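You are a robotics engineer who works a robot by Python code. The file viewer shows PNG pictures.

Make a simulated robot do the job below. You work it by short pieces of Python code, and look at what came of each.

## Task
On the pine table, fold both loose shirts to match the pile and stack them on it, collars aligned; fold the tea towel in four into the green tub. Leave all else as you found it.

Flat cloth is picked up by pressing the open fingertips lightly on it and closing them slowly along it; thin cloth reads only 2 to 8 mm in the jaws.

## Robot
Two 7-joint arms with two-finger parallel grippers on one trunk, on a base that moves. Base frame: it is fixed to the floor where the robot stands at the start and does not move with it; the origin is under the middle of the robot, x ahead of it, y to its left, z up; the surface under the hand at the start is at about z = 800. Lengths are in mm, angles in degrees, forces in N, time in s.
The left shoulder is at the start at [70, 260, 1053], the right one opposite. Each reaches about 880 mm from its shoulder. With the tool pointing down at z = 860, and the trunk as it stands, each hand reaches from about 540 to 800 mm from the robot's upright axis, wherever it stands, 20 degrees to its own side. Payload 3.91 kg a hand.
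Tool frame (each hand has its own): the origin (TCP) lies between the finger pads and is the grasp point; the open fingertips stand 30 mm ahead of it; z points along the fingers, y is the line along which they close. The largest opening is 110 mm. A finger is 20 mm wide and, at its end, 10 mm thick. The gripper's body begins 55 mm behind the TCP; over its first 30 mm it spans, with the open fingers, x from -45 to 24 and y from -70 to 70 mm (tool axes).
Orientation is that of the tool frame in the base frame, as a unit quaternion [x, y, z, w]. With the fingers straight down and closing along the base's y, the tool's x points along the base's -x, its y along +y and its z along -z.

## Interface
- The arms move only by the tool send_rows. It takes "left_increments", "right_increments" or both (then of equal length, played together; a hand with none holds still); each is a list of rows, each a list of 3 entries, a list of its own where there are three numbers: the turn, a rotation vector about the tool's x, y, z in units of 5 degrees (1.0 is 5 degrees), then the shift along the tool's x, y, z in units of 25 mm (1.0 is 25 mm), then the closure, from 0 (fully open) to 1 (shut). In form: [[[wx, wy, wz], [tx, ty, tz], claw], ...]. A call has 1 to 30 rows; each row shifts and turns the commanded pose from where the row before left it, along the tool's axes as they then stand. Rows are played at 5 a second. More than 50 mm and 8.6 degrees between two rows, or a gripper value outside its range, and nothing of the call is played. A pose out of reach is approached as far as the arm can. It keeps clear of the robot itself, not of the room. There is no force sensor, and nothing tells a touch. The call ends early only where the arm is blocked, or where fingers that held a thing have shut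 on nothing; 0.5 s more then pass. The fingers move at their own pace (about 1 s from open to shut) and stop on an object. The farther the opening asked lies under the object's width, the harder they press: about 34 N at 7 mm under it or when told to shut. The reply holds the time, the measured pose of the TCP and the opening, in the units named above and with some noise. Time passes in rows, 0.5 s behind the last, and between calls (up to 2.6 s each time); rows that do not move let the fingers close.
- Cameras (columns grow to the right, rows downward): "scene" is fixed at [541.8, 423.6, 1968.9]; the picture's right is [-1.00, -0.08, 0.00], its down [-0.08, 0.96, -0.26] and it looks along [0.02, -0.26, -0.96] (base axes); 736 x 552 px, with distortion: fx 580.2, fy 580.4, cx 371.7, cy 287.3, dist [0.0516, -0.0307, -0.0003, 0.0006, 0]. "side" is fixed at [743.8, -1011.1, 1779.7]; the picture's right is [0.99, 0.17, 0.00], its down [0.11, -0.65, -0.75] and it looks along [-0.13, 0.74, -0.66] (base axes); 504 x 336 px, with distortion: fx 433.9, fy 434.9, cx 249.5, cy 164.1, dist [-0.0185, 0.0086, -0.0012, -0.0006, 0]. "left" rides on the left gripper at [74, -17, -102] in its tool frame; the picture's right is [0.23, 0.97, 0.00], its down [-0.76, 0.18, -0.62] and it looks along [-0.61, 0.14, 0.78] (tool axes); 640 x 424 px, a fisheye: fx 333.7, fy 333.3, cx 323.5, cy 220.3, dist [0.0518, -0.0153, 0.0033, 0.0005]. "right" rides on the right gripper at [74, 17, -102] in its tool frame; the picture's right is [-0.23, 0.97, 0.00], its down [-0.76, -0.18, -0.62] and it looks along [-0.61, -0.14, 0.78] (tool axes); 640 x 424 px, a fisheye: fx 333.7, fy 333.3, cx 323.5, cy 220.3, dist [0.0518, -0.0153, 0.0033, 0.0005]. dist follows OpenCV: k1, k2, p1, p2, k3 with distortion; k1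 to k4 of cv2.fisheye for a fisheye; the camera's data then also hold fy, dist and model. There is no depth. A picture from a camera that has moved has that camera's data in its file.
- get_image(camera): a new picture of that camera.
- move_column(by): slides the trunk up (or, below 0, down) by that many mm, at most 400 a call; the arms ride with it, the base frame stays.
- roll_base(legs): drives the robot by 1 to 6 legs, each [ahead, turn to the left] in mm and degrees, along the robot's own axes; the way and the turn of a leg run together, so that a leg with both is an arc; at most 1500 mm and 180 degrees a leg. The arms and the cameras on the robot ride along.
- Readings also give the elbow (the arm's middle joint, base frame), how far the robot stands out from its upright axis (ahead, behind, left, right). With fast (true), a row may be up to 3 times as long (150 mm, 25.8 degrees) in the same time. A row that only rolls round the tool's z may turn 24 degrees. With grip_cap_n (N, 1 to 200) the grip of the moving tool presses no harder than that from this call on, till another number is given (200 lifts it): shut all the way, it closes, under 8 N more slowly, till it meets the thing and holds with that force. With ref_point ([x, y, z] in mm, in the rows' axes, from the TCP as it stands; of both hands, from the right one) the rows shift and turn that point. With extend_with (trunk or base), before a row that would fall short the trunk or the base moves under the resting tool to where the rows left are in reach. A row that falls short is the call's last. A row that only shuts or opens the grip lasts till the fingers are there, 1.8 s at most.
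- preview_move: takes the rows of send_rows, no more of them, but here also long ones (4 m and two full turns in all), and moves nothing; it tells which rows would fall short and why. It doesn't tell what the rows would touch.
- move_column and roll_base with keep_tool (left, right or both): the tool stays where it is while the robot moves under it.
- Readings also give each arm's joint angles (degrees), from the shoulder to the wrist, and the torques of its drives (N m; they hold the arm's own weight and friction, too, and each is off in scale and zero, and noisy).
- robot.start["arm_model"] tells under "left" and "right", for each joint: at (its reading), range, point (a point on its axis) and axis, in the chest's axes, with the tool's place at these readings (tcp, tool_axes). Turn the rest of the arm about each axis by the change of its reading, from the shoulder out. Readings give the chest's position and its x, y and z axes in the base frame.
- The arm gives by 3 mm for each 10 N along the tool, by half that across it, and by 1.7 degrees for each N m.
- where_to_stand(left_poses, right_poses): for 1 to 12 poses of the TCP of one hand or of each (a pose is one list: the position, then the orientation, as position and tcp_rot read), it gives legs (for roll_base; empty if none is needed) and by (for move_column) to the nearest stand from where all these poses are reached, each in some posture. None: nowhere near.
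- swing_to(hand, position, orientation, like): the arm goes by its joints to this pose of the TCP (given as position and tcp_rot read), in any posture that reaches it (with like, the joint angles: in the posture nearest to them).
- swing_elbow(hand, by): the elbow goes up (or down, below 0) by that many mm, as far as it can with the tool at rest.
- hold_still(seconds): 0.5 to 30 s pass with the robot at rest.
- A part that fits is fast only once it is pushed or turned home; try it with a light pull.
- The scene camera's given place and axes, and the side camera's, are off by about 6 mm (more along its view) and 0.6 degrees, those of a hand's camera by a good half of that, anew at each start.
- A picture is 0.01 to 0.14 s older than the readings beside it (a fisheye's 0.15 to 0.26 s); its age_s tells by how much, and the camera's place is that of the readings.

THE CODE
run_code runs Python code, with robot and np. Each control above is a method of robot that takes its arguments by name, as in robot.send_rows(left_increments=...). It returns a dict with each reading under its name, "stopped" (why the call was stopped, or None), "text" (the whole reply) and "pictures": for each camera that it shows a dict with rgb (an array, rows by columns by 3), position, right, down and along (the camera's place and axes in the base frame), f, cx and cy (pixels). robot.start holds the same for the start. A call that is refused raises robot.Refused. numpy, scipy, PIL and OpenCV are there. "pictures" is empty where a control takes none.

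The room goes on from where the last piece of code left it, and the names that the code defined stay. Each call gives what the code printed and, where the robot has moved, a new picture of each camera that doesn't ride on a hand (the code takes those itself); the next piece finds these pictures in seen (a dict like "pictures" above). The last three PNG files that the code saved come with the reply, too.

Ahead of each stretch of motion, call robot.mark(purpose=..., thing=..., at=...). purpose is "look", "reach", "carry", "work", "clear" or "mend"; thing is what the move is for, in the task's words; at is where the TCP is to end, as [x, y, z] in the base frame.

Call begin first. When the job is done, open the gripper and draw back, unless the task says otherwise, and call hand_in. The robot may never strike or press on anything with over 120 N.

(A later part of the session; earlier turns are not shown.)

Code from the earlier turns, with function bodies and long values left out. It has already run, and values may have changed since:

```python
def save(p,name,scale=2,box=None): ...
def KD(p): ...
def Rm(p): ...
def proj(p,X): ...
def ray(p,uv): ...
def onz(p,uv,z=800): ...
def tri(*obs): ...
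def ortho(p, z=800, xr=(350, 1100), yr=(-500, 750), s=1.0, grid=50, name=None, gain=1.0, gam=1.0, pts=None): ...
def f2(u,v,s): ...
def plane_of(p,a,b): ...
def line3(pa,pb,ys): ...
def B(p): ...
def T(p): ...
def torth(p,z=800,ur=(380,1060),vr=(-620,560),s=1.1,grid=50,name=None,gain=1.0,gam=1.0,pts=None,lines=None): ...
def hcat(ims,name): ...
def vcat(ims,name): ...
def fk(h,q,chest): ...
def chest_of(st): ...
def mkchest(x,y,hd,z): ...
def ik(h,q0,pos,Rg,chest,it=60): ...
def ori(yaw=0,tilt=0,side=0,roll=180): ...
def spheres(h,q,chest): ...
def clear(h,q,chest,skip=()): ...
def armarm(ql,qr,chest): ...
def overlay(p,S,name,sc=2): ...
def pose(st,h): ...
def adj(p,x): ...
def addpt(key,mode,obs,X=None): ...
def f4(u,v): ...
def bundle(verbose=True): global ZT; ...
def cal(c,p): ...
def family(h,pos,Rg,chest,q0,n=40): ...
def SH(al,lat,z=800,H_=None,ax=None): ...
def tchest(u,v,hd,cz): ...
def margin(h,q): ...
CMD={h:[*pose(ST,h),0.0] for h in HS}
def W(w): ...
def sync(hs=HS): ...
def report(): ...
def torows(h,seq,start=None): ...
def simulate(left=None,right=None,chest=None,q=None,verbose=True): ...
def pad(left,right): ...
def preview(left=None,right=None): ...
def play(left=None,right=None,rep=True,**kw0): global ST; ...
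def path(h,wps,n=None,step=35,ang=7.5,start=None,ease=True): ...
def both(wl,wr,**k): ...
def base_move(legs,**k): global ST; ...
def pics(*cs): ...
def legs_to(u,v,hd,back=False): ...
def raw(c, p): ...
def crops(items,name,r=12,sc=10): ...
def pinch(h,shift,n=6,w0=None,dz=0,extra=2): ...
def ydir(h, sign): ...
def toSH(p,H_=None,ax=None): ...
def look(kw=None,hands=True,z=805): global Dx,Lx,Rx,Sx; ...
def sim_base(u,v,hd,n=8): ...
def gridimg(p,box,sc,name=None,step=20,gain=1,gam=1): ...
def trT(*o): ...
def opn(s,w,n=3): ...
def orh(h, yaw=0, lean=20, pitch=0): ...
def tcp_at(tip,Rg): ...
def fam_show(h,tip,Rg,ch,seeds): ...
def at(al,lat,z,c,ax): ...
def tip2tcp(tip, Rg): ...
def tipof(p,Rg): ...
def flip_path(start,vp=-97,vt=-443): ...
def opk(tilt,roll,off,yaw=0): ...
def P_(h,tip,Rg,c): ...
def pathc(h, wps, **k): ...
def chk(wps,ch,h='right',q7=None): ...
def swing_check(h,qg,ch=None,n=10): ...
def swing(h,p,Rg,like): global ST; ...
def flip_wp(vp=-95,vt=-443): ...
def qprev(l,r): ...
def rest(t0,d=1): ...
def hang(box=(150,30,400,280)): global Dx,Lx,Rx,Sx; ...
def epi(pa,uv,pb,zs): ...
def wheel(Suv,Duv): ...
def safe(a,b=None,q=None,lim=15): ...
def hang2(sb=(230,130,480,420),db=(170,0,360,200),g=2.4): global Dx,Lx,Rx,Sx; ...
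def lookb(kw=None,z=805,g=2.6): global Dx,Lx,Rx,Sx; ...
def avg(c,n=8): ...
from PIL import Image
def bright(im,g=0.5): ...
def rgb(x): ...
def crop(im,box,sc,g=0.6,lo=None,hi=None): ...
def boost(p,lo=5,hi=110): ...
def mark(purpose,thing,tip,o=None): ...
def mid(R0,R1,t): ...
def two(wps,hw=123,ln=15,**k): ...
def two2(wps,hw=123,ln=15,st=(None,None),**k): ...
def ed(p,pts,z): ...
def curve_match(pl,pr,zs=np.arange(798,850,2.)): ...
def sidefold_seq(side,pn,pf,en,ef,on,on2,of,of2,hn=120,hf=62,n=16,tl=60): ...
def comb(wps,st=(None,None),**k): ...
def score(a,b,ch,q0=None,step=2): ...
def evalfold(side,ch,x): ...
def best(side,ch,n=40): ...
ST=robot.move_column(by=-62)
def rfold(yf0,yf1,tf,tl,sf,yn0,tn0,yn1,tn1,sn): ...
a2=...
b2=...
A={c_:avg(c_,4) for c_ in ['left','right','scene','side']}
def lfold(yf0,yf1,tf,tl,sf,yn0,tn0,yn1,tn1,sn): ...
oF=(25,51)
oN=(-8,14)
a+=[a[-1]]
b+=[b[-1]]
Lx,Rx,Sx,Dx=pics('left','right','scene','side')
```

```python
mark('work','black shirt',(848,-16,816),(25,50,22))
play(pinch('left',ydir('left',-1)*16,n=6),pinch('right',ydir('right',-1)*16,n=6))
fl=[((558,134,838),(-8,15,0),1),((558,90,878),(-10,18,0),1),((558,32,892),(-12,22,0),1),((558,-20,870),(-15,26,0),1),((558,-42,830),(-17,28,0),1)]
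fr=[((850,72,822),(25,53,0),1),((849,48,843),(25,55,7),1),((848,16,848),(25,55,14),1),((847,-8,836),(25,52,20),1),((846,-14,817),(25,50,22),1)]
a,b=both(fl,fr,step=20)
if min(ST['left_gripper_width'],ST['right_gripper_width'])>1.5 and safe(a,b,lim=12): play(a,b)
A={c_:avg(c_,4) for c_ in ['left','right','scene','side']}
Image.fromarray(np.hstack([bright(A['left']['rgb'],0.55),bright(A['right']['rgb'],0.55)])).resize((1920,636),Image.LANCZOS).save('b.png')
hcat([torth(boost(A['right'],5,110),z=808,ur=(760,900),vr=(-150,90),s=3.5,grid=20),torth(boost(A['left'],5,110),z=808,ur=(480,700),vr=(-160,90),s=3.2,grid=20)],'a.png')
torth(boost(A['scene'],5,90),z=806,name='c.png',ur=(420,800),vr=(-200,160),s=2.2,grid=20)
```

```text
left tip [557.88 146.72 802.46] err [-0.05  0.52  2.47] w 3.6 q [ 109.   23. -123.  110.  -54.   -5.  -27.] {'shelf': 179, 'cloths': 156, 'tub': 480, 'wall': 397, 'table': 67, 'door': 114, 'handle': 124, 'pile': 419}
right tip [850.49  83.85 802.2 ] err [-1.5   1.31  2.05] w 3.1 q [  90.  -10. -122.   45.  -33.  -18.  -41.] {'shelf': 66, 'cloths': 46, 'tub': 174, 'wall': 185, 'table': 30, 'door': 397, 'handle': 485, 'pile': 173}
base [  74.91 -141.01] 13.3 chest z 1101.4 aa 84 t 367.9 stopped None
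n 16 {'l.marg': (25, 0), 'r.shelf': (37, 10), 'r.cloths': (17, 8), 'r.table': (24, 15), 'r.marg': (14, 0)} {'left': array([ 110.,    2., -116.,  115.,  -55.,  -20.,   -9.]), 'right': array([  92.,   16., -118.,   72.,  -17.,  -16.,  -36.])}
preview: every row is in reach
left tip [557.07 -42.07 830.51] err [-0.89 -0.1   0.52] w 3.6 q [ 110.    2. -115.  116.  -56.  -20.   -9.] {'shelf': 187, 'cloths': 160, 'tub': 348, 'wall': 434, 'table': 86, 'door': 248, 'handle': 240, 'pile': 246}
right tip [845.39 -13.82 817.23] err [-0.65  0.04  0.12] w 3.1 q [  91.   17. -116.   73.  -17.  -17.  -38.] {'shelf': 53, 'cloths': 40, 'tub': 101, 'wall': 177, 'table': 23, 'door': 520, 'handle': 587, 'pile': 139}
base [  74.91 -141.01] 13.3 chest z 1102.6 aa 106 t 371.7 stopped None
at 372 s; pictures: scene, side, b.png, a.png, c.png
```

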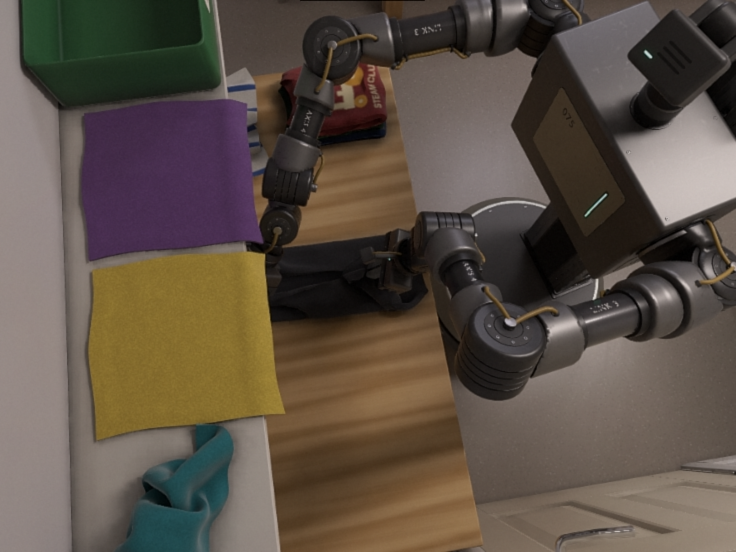

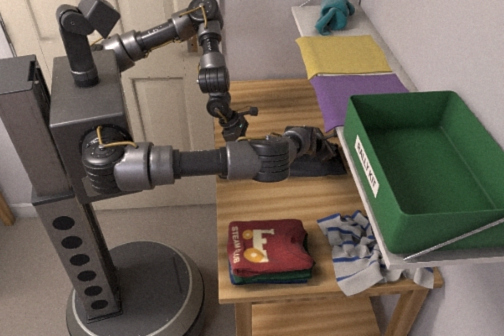

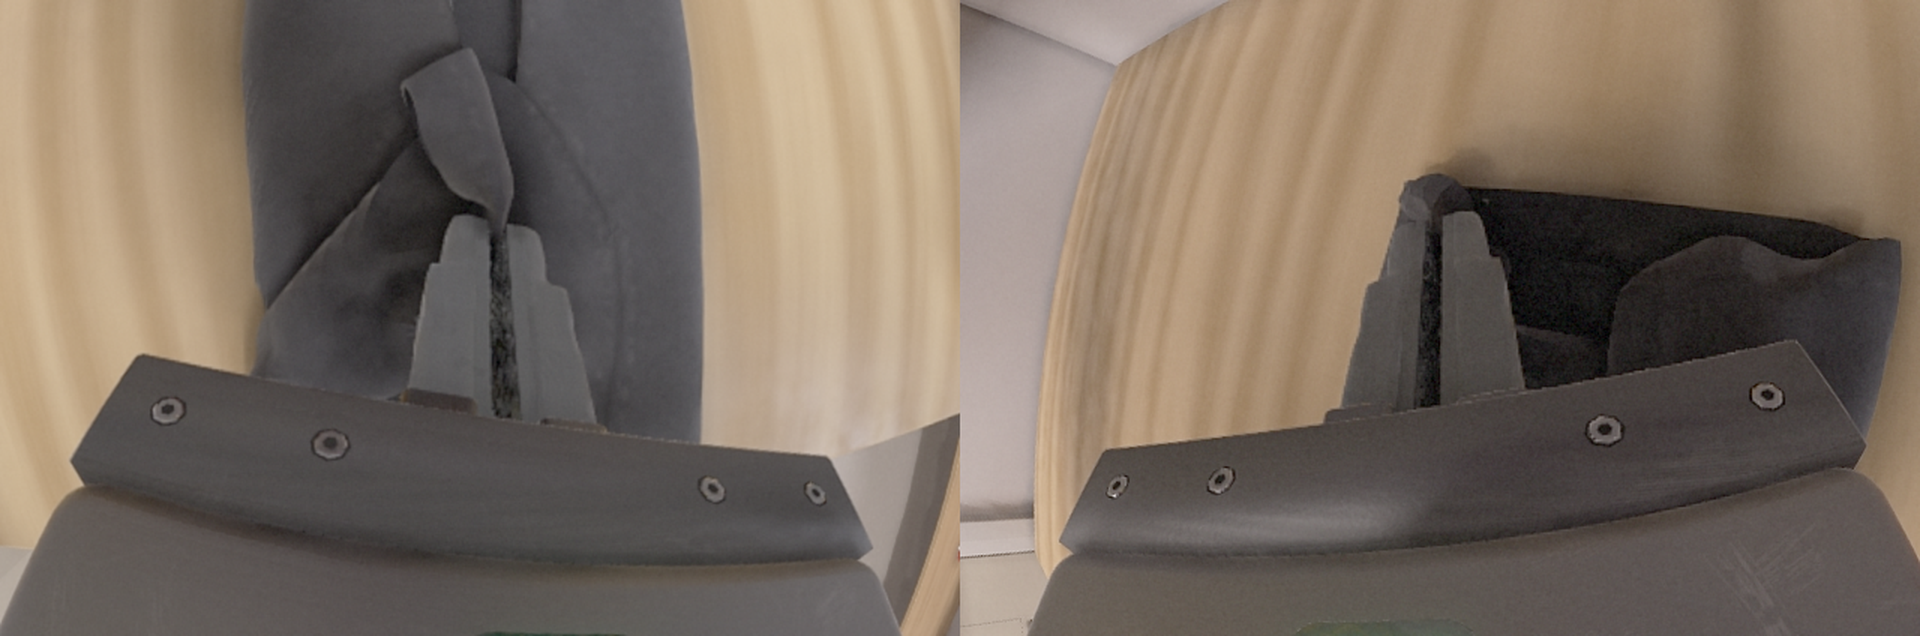

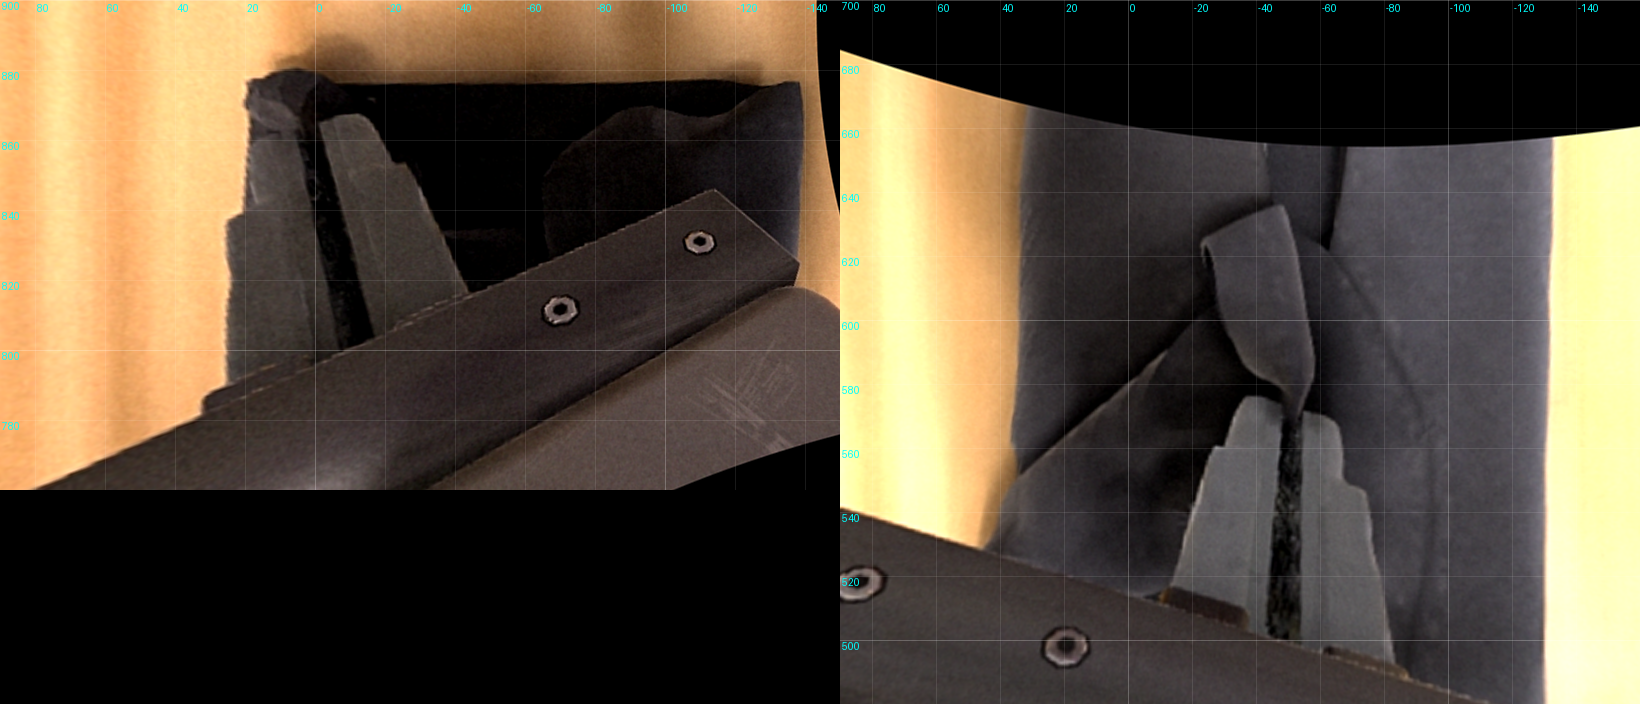

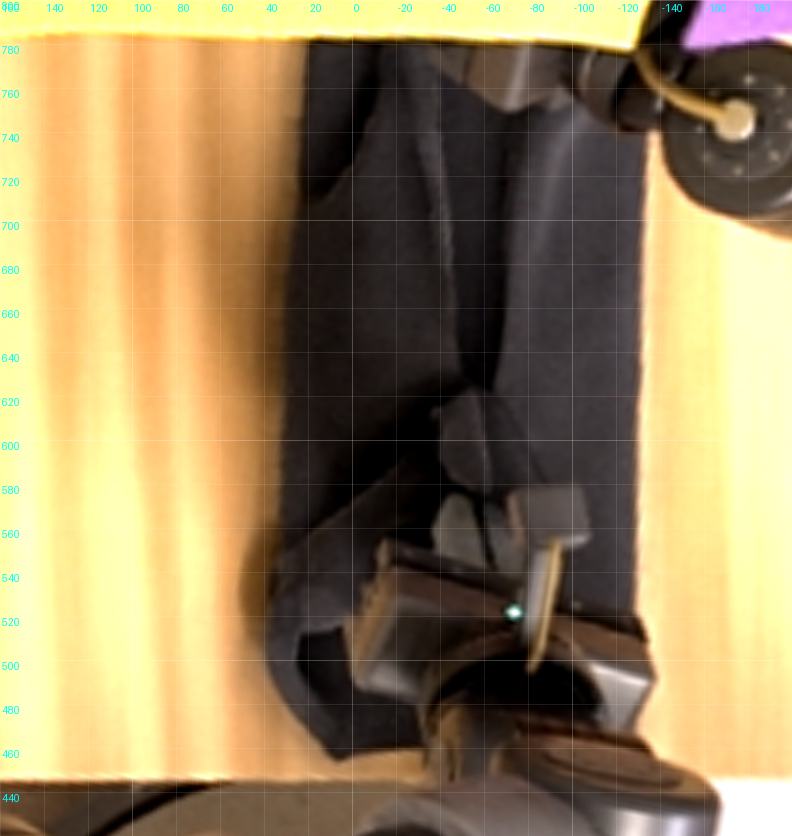

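```python
c=-48
def hs(wps,hw=62,ln=20,st=(None,None),w=None,**k):
    a=pathc('left',[((u,c+hw,z),orh('left',0,ln,p),w) for u,z,p in wps],start=st[0],**k); b=pathc('right',[((u,c-hw,z),orh('right',0,ln,p),w) for u,z,p in wps],start=st[1],**k)
    return pad(a,b)
def st0(u,z,p,hw=62,ln=20):
    return tuple([B((u,c+s*hw,z))-30*orh(h,0,ln,p)[:,2],orh(h,0,ln,p),1.0] for h,s in(('left',1),('right',-1)))
q0={'left':np.array([88,34,-103,80,-56,0,23.]),'right':np.array([85,5,-100,80,-60,-10,65.])}
for bu in(-55,-90,-125):
  for cz in(1100,1170):
    for pit in(58,68):
        ch=tchest(bu,-150,5,cz)
        a,b=hs([(415,812,pit),(436,802,pit),(400,900,pit-10),(375,970,40),(450,1000,22),(560,940,10),(635,835,5)],st=st0(400,820,pit),n=24)
        w=score(a,b,ch,q0=q0); print(bu,cz,pit,{k:round(v) for k,v in w.items() if v<40})
```

```text
-55 1100 58 {'l.handle': -7, 'l.marg': 5, 'l.ok': -244, 'r.marg': 8, 'r.ok': -212}
-55 1100 68 {'l.handle': -20, 'l.marg': 6, 'l.ok': -365, 'r.marg': 5, 'r.ok': -477}
-55 1170 58 {'l.handle': 10, 'l.marg': 5, 'l.ok': -228, 'r.marg': 6, 'r.ok': -603}
-55 1170 68 {'l.handle': 24, 'l.marg': 6, 'l.ok': -209, 'r.marg': 5, 'r.ok': -573}
-90 1100 58 {'l.handle': 0, 'l.marg': 5, 'r.marg': 5, 'r.ok': -56}
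-90 1100 68 {'l.handle': -1, 'l.marg': 7, 'l.ok': -71, 'r.marg': 14, 'r.ok': -318}
-90 1170 58 {'l.handle': 11, 'l.marg': 5, 'r.marg': 6, 'r.ok': -621}
-90 1170 68 {'l.handle': 14, 'l.marg': 5, 'r.marg': 7, 'r.ok': -416}
-125 1100 58 {'l.handle': 16, 'l.marg': 19, 'l.ok': -224, 'r.marg': 11, 'r.ok': -139}
-125 1100 68 {'l.handle': 8, 'l.marg': 13, 'l.ok': -216, 'r.marg': 5, 'r.ok': -703}
-125 1170 58 {'l.handle': 23, 'l.marg': 6, 'l.ok': -217, 'r.marg': 8, 'r.ok': -158}
-125 1170 68 {'l.handle': 25, 'l.marg': 21, 'l.ok': -323, 'r.marg': 7, 'r.ok': -638}
at 372 s; pictures: none, as the robot has not moved
```

```python
for bu in(-200,-240,-280):
  for cz in(1050,1100,1160):
    for pit,ln in((62,15),(72,15),(72,25)):
        ch=tchest(bu,-165,5,cz)
        a,b=hs([(415,812,pit),(436,802,pit),(400,900,pit-10),(375,970,42)],st=st0(395,820,pit,ln=ln),n=16,ln=ln)
        w=score(a,b,ch,q0=q0); print(bu,cz,pit,ln,{k:round(v) for k,v in w.items() if v<40})
for bu in(-30,-60,-90):
  for cz in(1100,1160,1220):
        ch=tchest(bu,-150,5,cz)
        a,b=hs([(500,985,18),(570,930,8),(635,835,2)],st=st0(440,1000,25),n=16)
        w=score(a,b,ch,q0=q0); print('B',bu,cz,{k:round(v) for k,v in w.items() if v<40})
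```

```text
-200 1050 62 15 {'l.marg': 28, 'r.marg': 23}
-200 1050 72 15 {'l.marg': 29, 'r.marg': 6}
-200 1050 72 25 {'r.marg': 9}
-200 1100 62 15 {'l.marg': 33, 'r.marg': 28}
-200 1100 72 15 {'l.marg': 38, 'r.marg': 7, 'r.ok': -84}
-200 1100 72 25 {'r.marg': 16}
-200 1160 62 15 {'r.marg': 19}
-200 1160 72 15 {'r.marg': 9}
-200 1160 72 25 {'r.marg': 7}
-240 1050 62 15 {'l.marg': 32, 'r.marg': 6}
-240 1050 72 15 {'l.marg': 30, 'r.marg': 11}
-240 1050 72 25 {'r.marg': 34}
-240 1100 62 15 {'l.marg': 39, 'r.marg': 9}
-240 1100 72 15 {'l.marg': 39, 'r.marg': 14}
-240 1100 72 25 {'r.marg': 11}
-240 1160 62 15 {'r.marg': 10}
-240 1160 72 15 {'r.marg': 8}
-240 1160 72 25 {'r.marg': 9}
-280 1050 62 15 {'l.marg': 39, 'r.marg': 19}
-280 1050 72 15 {'l.marg': 35, 'r.marg': 13}
-280 1050 72 25 {}
-280 1100 62 15 {'r.marg': 23}
-280 1100 72 15 {'r.marg': 11}
-280 1100 72 25 {'r.marg': 34}
-280 1160 62 15 {'r.marg': 32}
-280 1160 72 15 {'r.marg': 17}
-280 1160 72 25 {'r.marg': 19}
B -30 1100 {'l.marg': 28, 'r.marg': 7}
B -30 1160 {'l.marg': 35, 'r.marg': 12}
B -30 1220 {'l.marg': 37, 'r.marg': 18}
B -60 1100 {'l.marg': 28, 'r.marg': 9}
B -60 1160 {'l.marg': 37, 'r.marg': 16}
B -60 1220 {'l.marg': 36, 'r.marg': 24}
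B -90 1100 {'l.marg': 8, 'r.marg': 14}
B -90 1160 {'l.marg': 5, 'r.marg': 17}
B -90 1220 {'l.marg': 17, 'l.ok': -130, 'r.marg': 10, 'r.ok': 19}
at 372 s; pictures: none, as the robot has not moved
```

```python
oF=(25,50,22); oN=(-17,28,0)
a=path('left',[((558,-40,821),oN,1)],n=2); b=path('right',[((846,-8,815),oF,1)],n=2)
a+=opn(a[-1],24,n=4); b+=opn(b[-1],24,n=4)
a2=path('left',[((562,-58,824),(-17,28,0),W(24)),((570,-100,822),(-18,28,0),W(24)),((570,-108,850),(-18,27,0),W(24)),((560,-20,880),(-14,22,0),W(20))],n=13,start=a[-1])
b2=path('right',[((846,-16,828),(25,51,18),W(24)),((844,-45,836),(24,52,10),W(24)),((825,-70,858),(22,53,4),W(24)),((760,-110,872),(20,48,0),W(20))],n=13,start=b[-1])
mark('clear','black shirt',(560,-20,880),(-14,22))
if safe(a+a2,b+b2,lim=12): play(a+a2,b+b2)
A={c_:avg(c_,4) for c_ in ['left','right','scene','side']}
Image.fromarray(np.hstack([bright(A['left']['rgb'],0.55),bright(A['right']['rgb'],0.55)])).resize((1920,636),Image.LANCZOS).save('b.png')
hcat([torth(boost(A['right'],5,110),z=808,ur=(680,900),vr=(-160,90),s=3.2,grid=20),torth(boost(A['left'],5,110),z=808,ur=(440,700),vr=(-160,90),s=3.2,grid=20)],'a.png')
```

```text
n 19 {'l.marg': (16, 10), 'r.shelf': (37, 9), 'r.cloths': (11, 11), 'r.table': (22, 1), 'r.marg': (27, 11), 'aa': (11, 13)} {'left': array([ 115.,    5., -111.,  113.,  -60.,   -6.,  -10.]), 'right': array([ 107.,   20., -118.,  104.,  -51.,  -36.,  -18.])}
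preview: every row is in reach
at 373 s; pictures: scene, side, b.png, a.png
```

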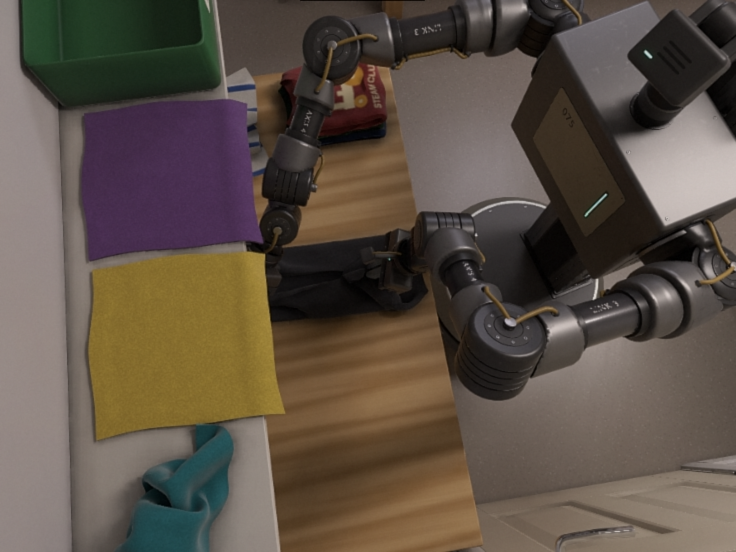

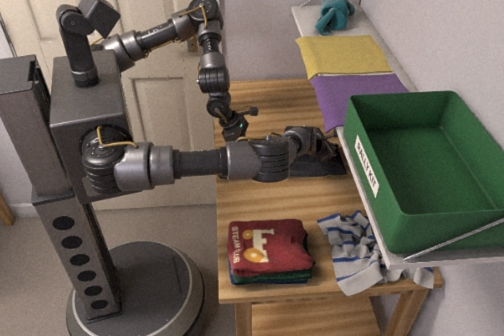

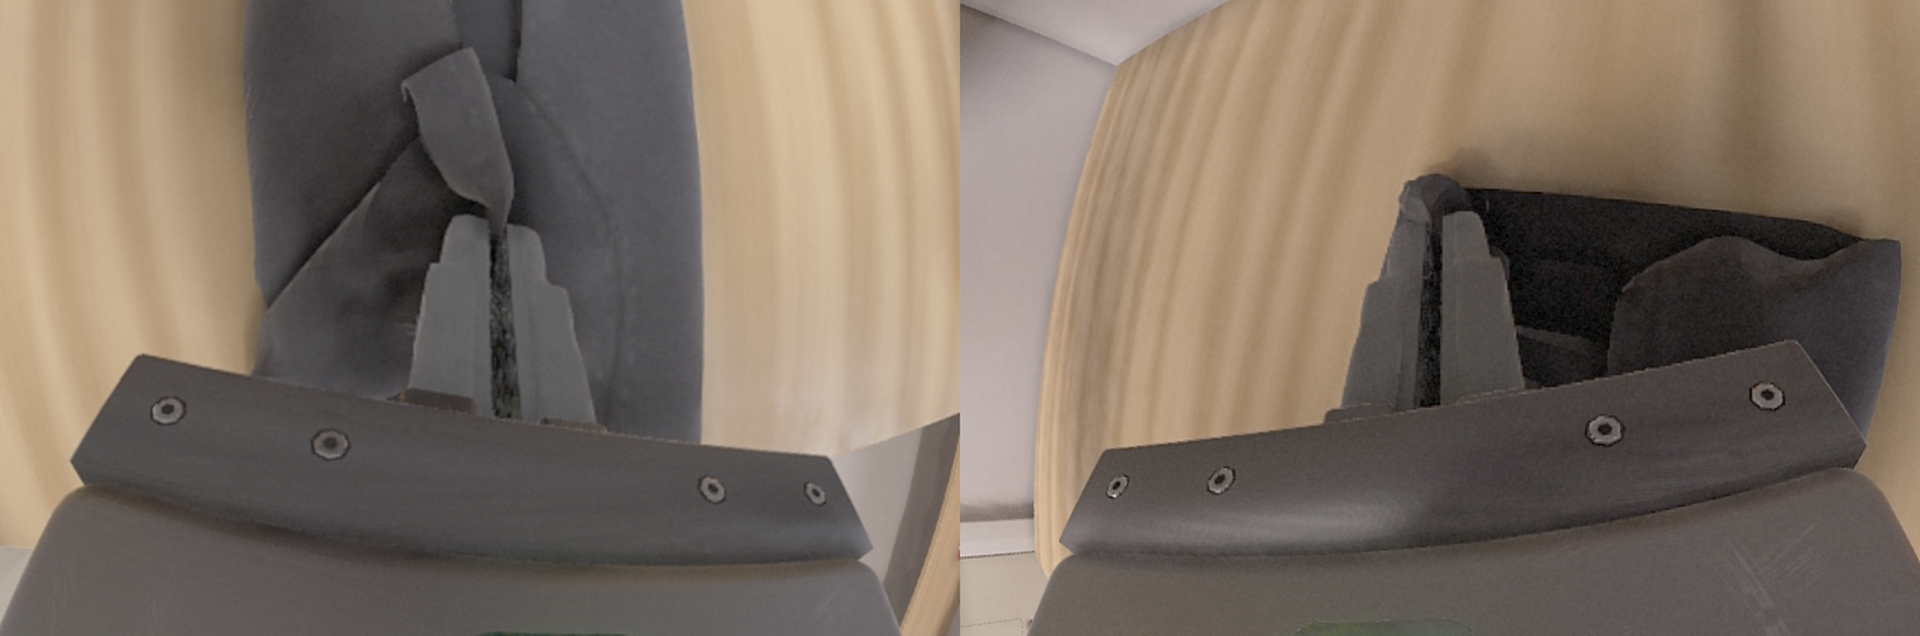

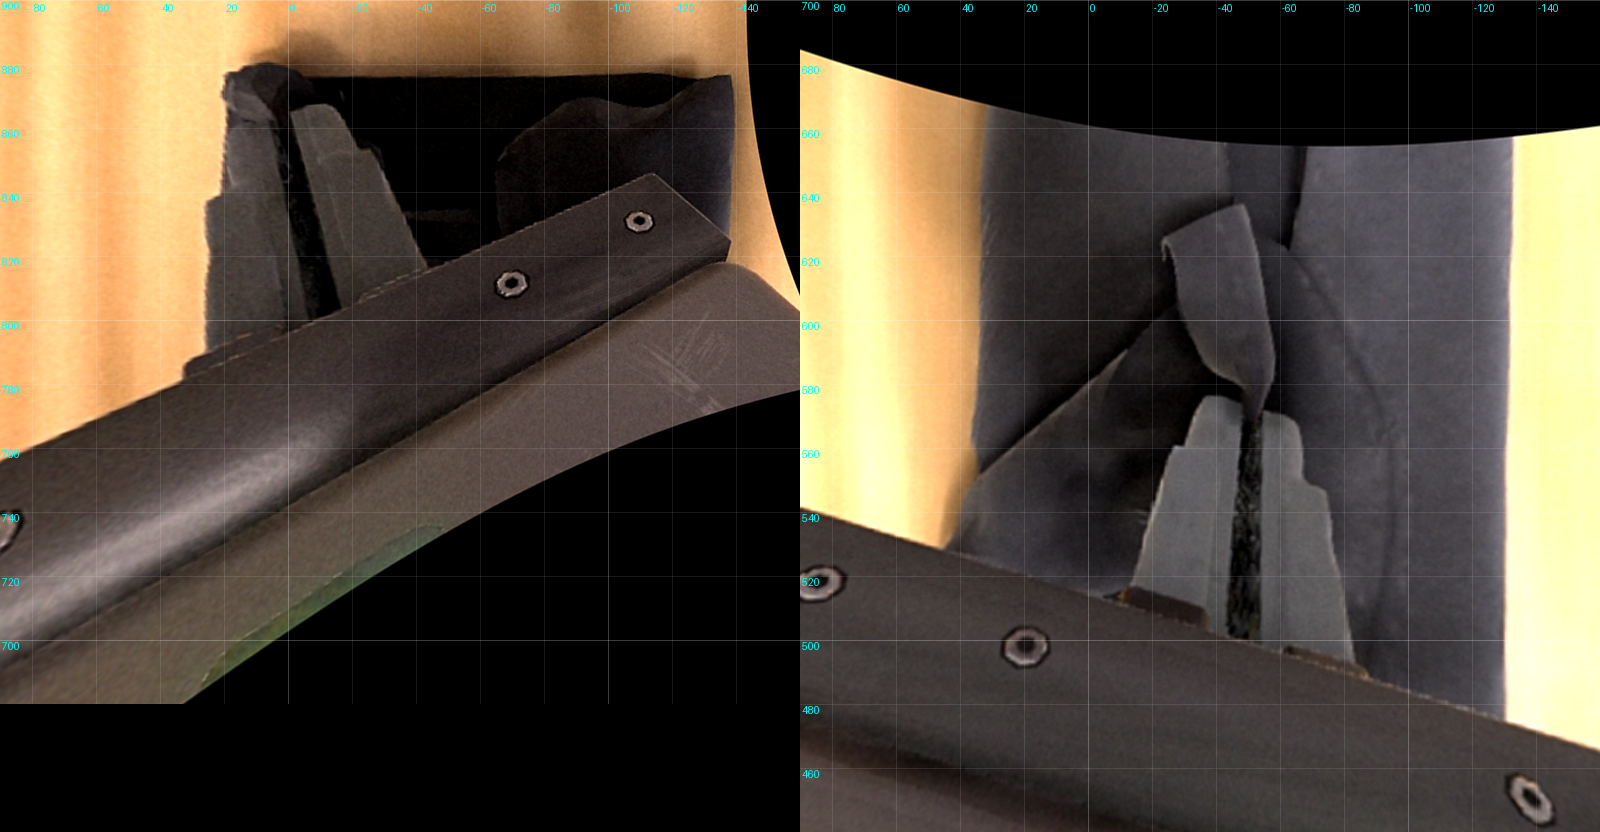

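```python
mark('mend','black shirt',(846,14,816),(25,50,22))
fl=[((558,-10,878),(-15,25,0),1),((558,45,903),(-12,21,0),1),((556,92,890),(-9,17,0),1)]
fr=[((847,8,842),(25,54,16),1),((848,40,850),(25,56,8),1),((849,68,836),(25,54,0),1)]
a,b=both(fl,fr,step=20)
fl=[((556,48,897),(-12,21,0),1),((556,-4,868),(-13,25,0),1),((556,-30,826),(-13,27,0),1)]
fr=[((848,46,844),(25,55,8),1),((847,22,838),(25,53,17),1),((846,14,816),(25,50,22),1)]
a2=path('left',fl,start=a[-1],n=9); b2=path('right',fr,start=b[-1],n=9)
if safe(a+a2,b+b2,lim=12): play(a+a2,b+b2)
A={c_:avg(c_,4) for c_ in ['left','right','scene','side']}
hcat([torth(boost(A['right'],5,110),z=808,ur=(760,900),vr=(-150,90),s=3.5,grid=20),torth(boost(A['left'],5,110),z=808,ur=(480,700),vr=(-160,90),s=3.2,grid=20)],'a.png')
torth(boost(A['scene'],5,90),z=806,name='c.png',ur=(420,800),vr=(-200,160),s=2.2,grid=20)
```

```text
n 19 {'l.marg': (25, 5), 'r.shelf': (39, 3), 'r.cloths': (17, 4), 'r.table': (23, 18), 'r.marg': (19, 9)} {'left': array([ 109.,    2., -116.,  116.,  -57.,  -20.,   -5.]), 'right': array([  90.,   12., -115.,   68.,  -19.,  -16.,  -37.])}
preview: every row is in reach
left tip [555.56 -29.33 826.54] err [-0.5   0.62  0.53] w 3.6 q [ 110.    2. -116.  116.  -56.  -19.   -5.] {'shelf': 189, 'cloths': 162, 'tub': 359, 'wall': 434, 'table': 83, 'door': 248, 'handle': 240, 'pile': 253}
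right tip [846.19  14.77 816.37] err [0.2  0.68 0.32] w 3.1 q [  91.   12. -116.   68.  -19.  -16.  -36.] {'shelf': 51, 'cloths': 39, 'tub': 103, 'wall': 175, 'table': 23, 'door': 491, 'handle': 566, 'pile': 137}
base [  74.91 -141.01] 13.3 chest z 1101.4 aa 98 t 377.4 stopped None
at 378 s; pictures: scene, side, a.png, c.png
```

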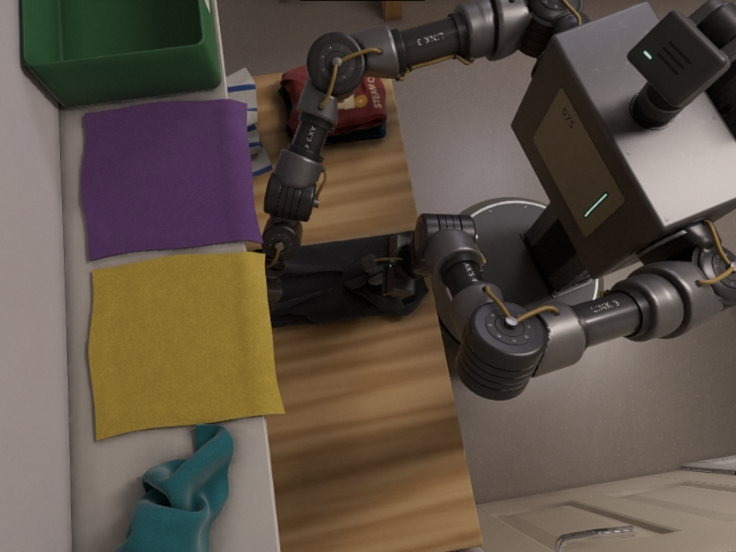

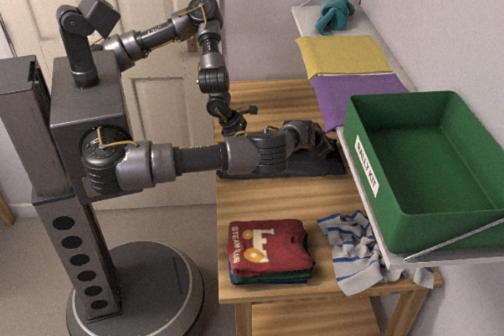

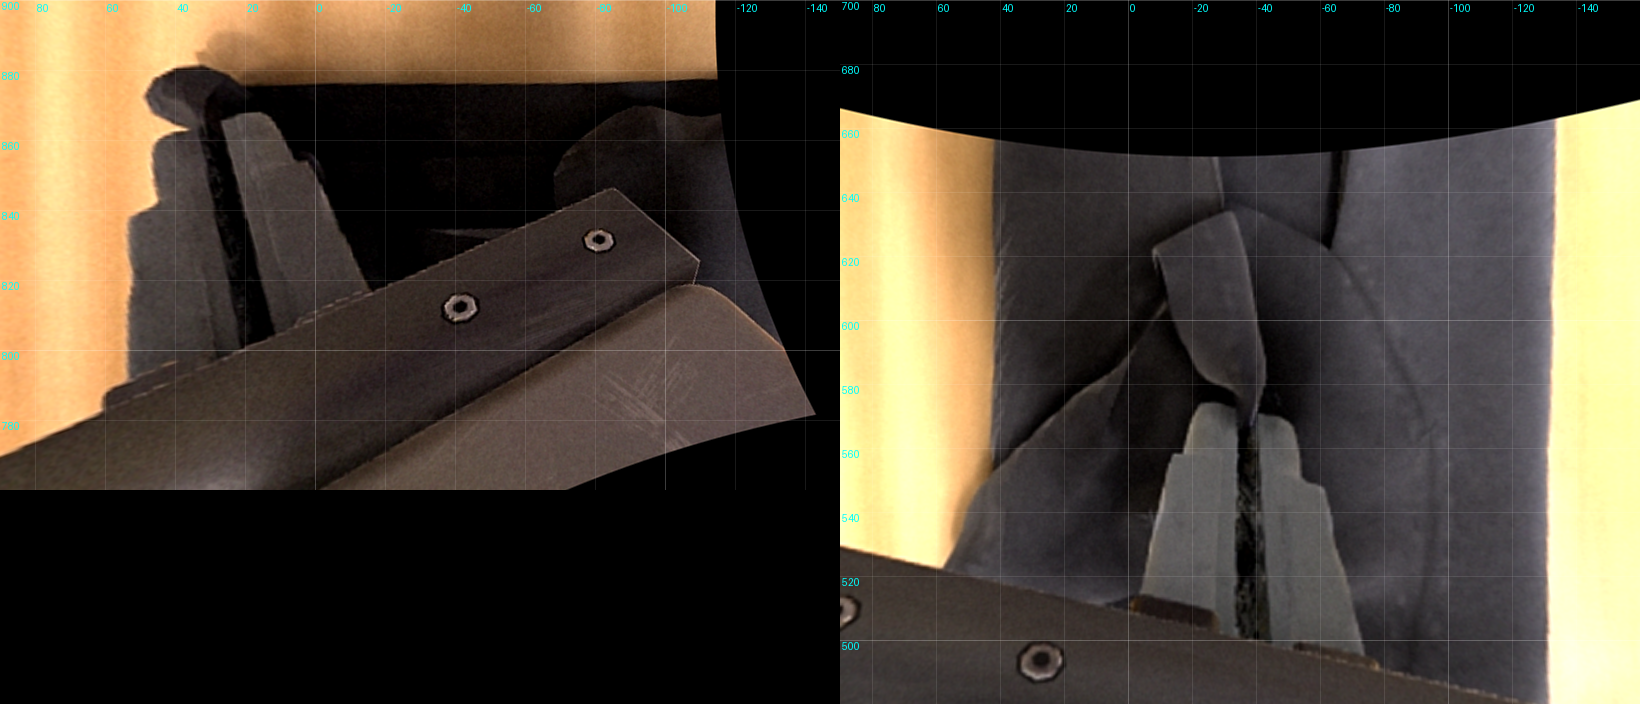

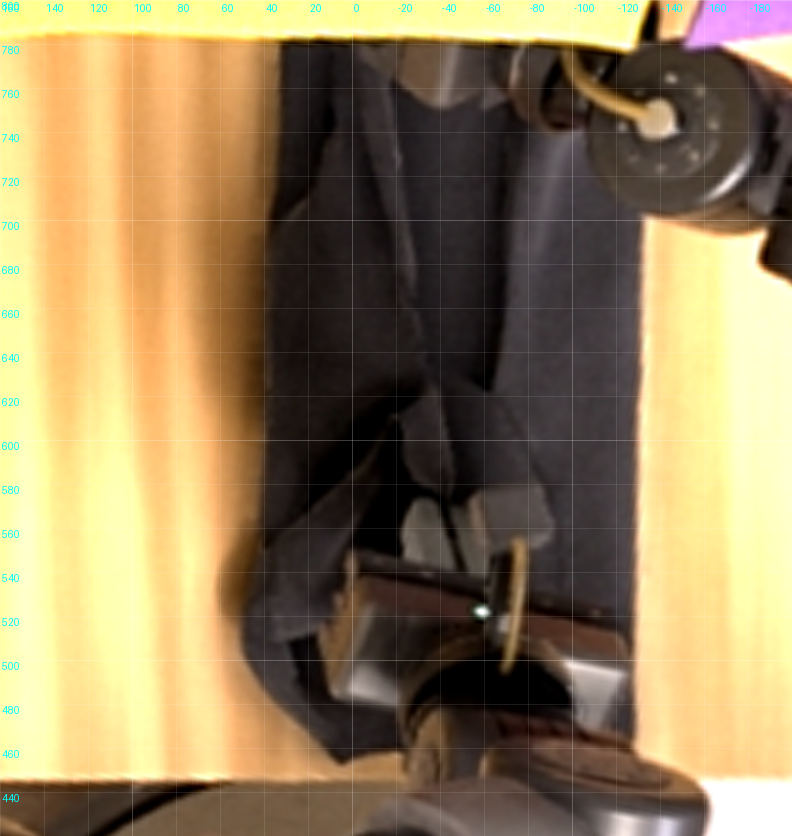

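```python
a=path('left',[((556,-33,820),(-13,27,0),1)],n=2); b=path('right',[((846,12,815),(25,50,22),1)],n=2)
a+=opn(a[-1],24,n=4); b+=opn(b[-1],24,n=4)
a2=path('left',[((560,-52,822),(-15,28,0),W(24)),((566,-92,820),(-17,28,0),W(24)),((566,-98,850),(-17,27,0),W(24)),((545,-10,885),(-14,22,0),W(20))],n=13,start=a[-1])
b2=path('right',[((846,-4,820),(25,52,18),W(24)),((846,-40,824),(24,55,10),W(24)),((825,-70,852),(22,58,4),W(24)),((770,-130,866),(20,54,0),W(20))],n=13,start=b[-1])
mark('clear','black shirt',(545,-10,885),(-14,22))
if safe(a+a2,b+b2,lim=12):
    play(a+a2,b+b2)
    A={c_:avg(c_,4) for c_ in ['left','right','scene','side']}
    Image.fromarray(np.hstack([bright(A['left']['rgb'],0.55),bright(A['right']['rgb'],0.55)])).resize((1920,636),Image.LANCZOS).save('b.png')
    hcat([torth(boost(A['right'],5,110),z=808,ur=(680,900),vr=(-160,90),s=3.2,grid=20),torth(boost(A['left'],5,110),z=808,ur=(440,700),vr=(-160,90),s=3.2,grid=20)],'a.png')
    torth(boost(A['scene'],5,90),z=806,name='c.png',ur=(420,800),vr=(-200,160),s=2.2,grid=20)
```

```text
n 19 {'l.marg': (17, 10), 'r.cloths': (33, 11), 'r.table': (22, 0), 'r.marg': (25, 11), 'aa': (24, 12)} {'left': array([ 117.,    7., -111.,  117.,  -59.,   -6.,   -8.]), 'right': array([ 105.,   24., -121.,  107.,  -44.,  -45.,  -24.])}
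preview: every row is in reach
left tip [545.02  -9.67 885.34] err [0.05 0.46 0.34] w 20.8 q [ 117.    7. -111.  117.  -59.   -6.   -8.] {'shelf': 163, 'cloths': 134, 'tub': 356, 'wall': 430, 'table': 145, 'door': 220, 'handle': 243, 'pile': 287}
right tip [ 770.38 -129.17  867.04] err [0.35 0.68 0.98] w 21.1 q [ 105.   24. -121.  107.  -43.  -45.  -24.] {'shelf': 63, 'cloths': 52, 'tub': 110, 'wall': 267, 'table': 91, 'door': 604, 'handle': 608, 'pile': 120}
base [  74.91 -141.01] 13.3 chest z 1102.5 aa 89 t 382.5 stopped None
at 383 s; pictures: scene, side, b.png, a.png, c.png
```

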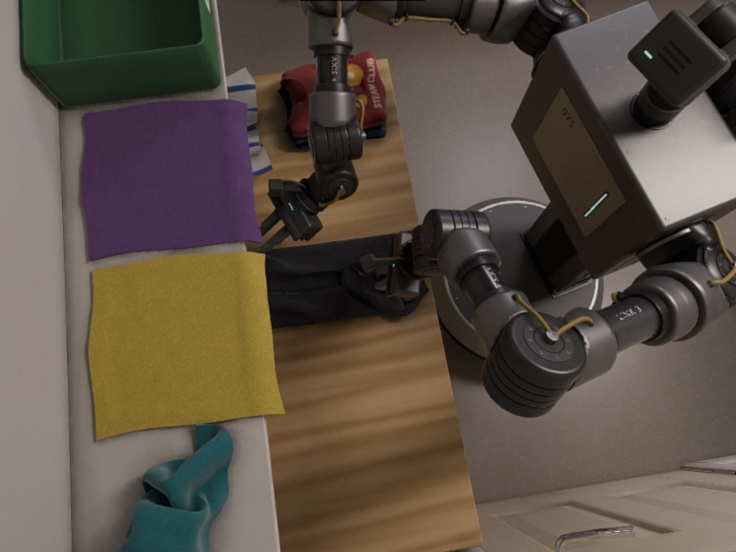

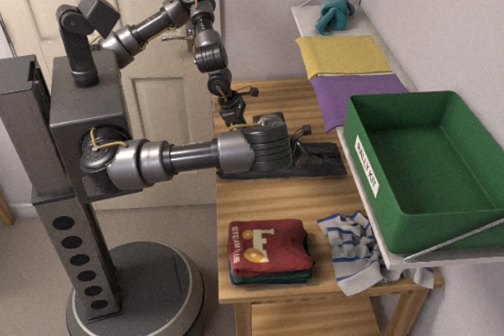

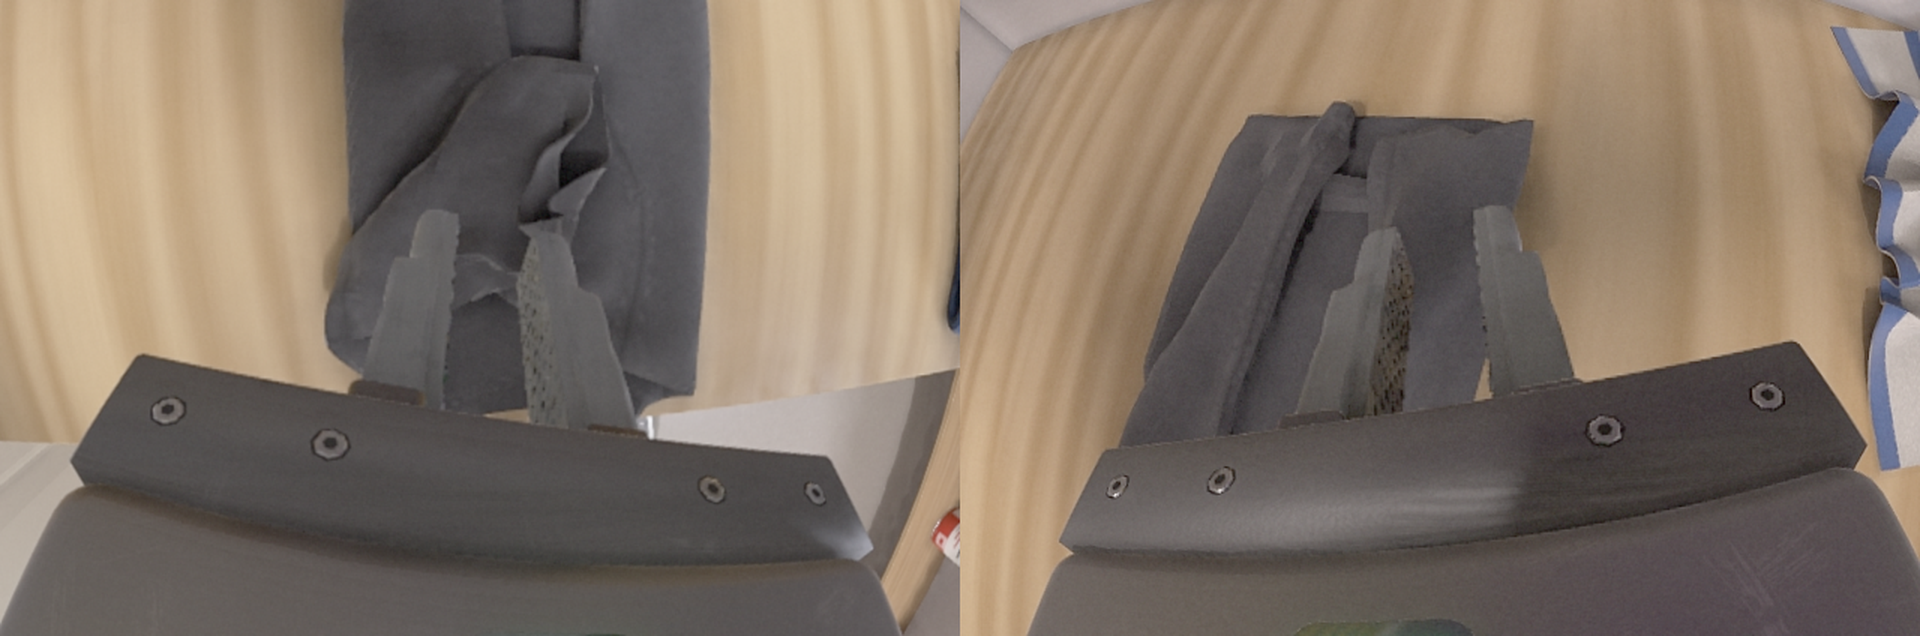

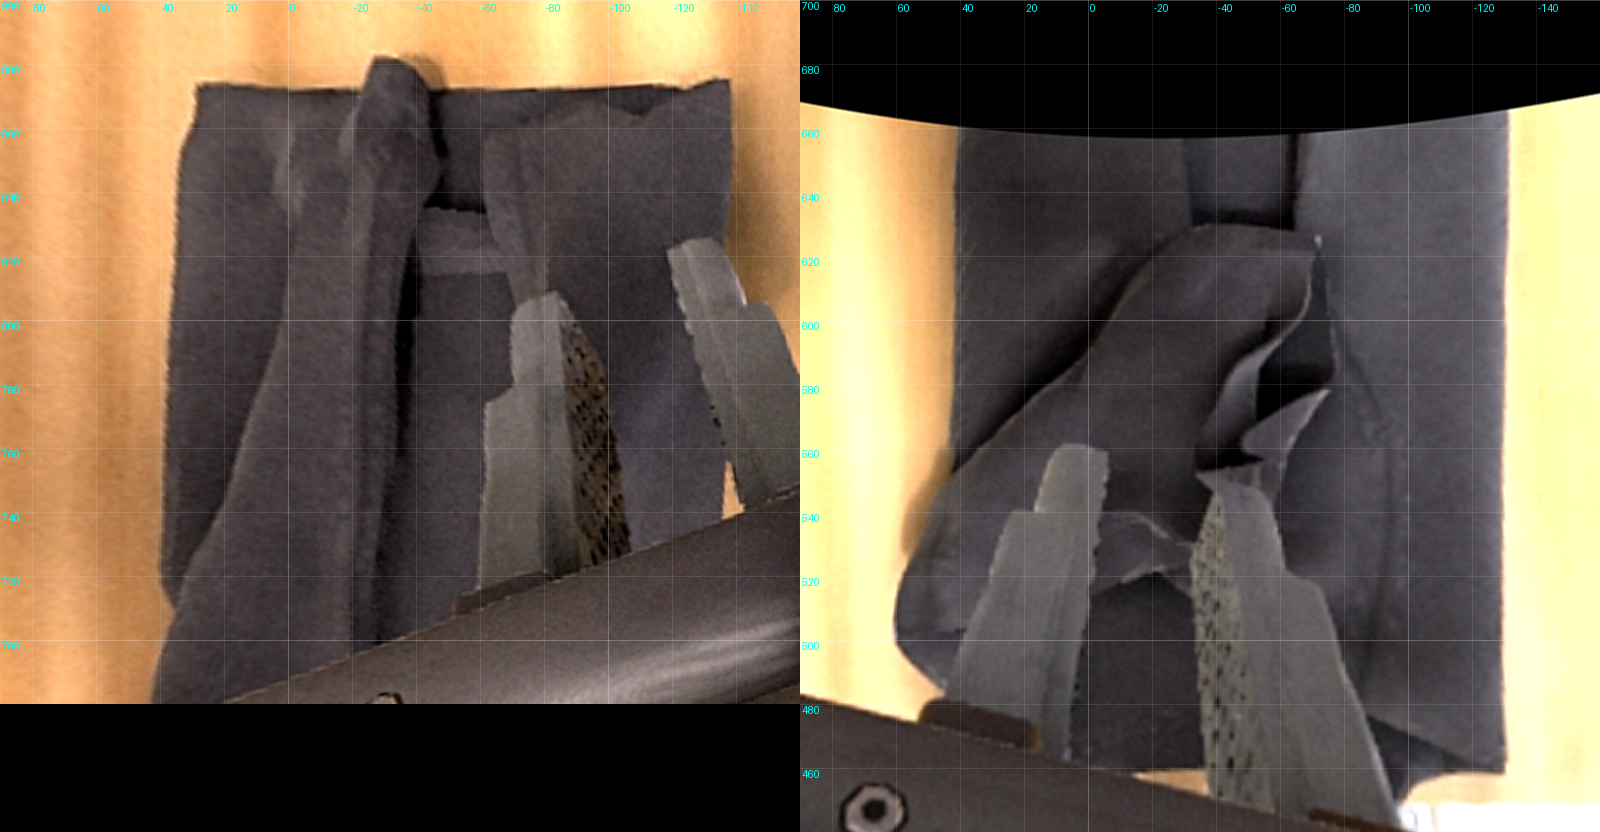

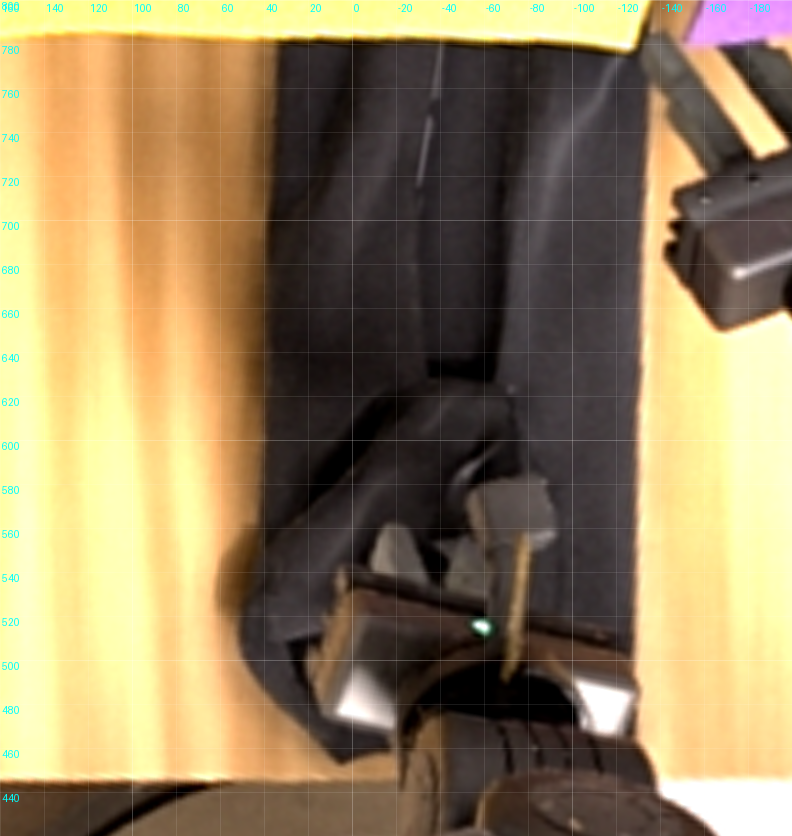

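```python
A={c_:avg(c_,8) for c_ in ['left','scene']}
gridimg(boost(A['left'],15,95),(190,20,490,300),4,'a.png',step=20)
gridimg(boost(A['scene'],8,60),(325,255,440,330),10,'b.png',step=10)
print(T(A['left']['position']))
print(trT((A['left'],(217,225)),(A['scene'],(399,317))))
print(trT((A['left'],(236,153)),(A['scene'],(378,313))))
```

```text
[ 574.05    1.38 1035.97]
(array([519.4,  55.7, 836.5]), [6.9, 6.9])
(array([560. ,  39.8, 818.4]), [4.6, 4.6])
at 383 s; pictures: a.png, b.png
```

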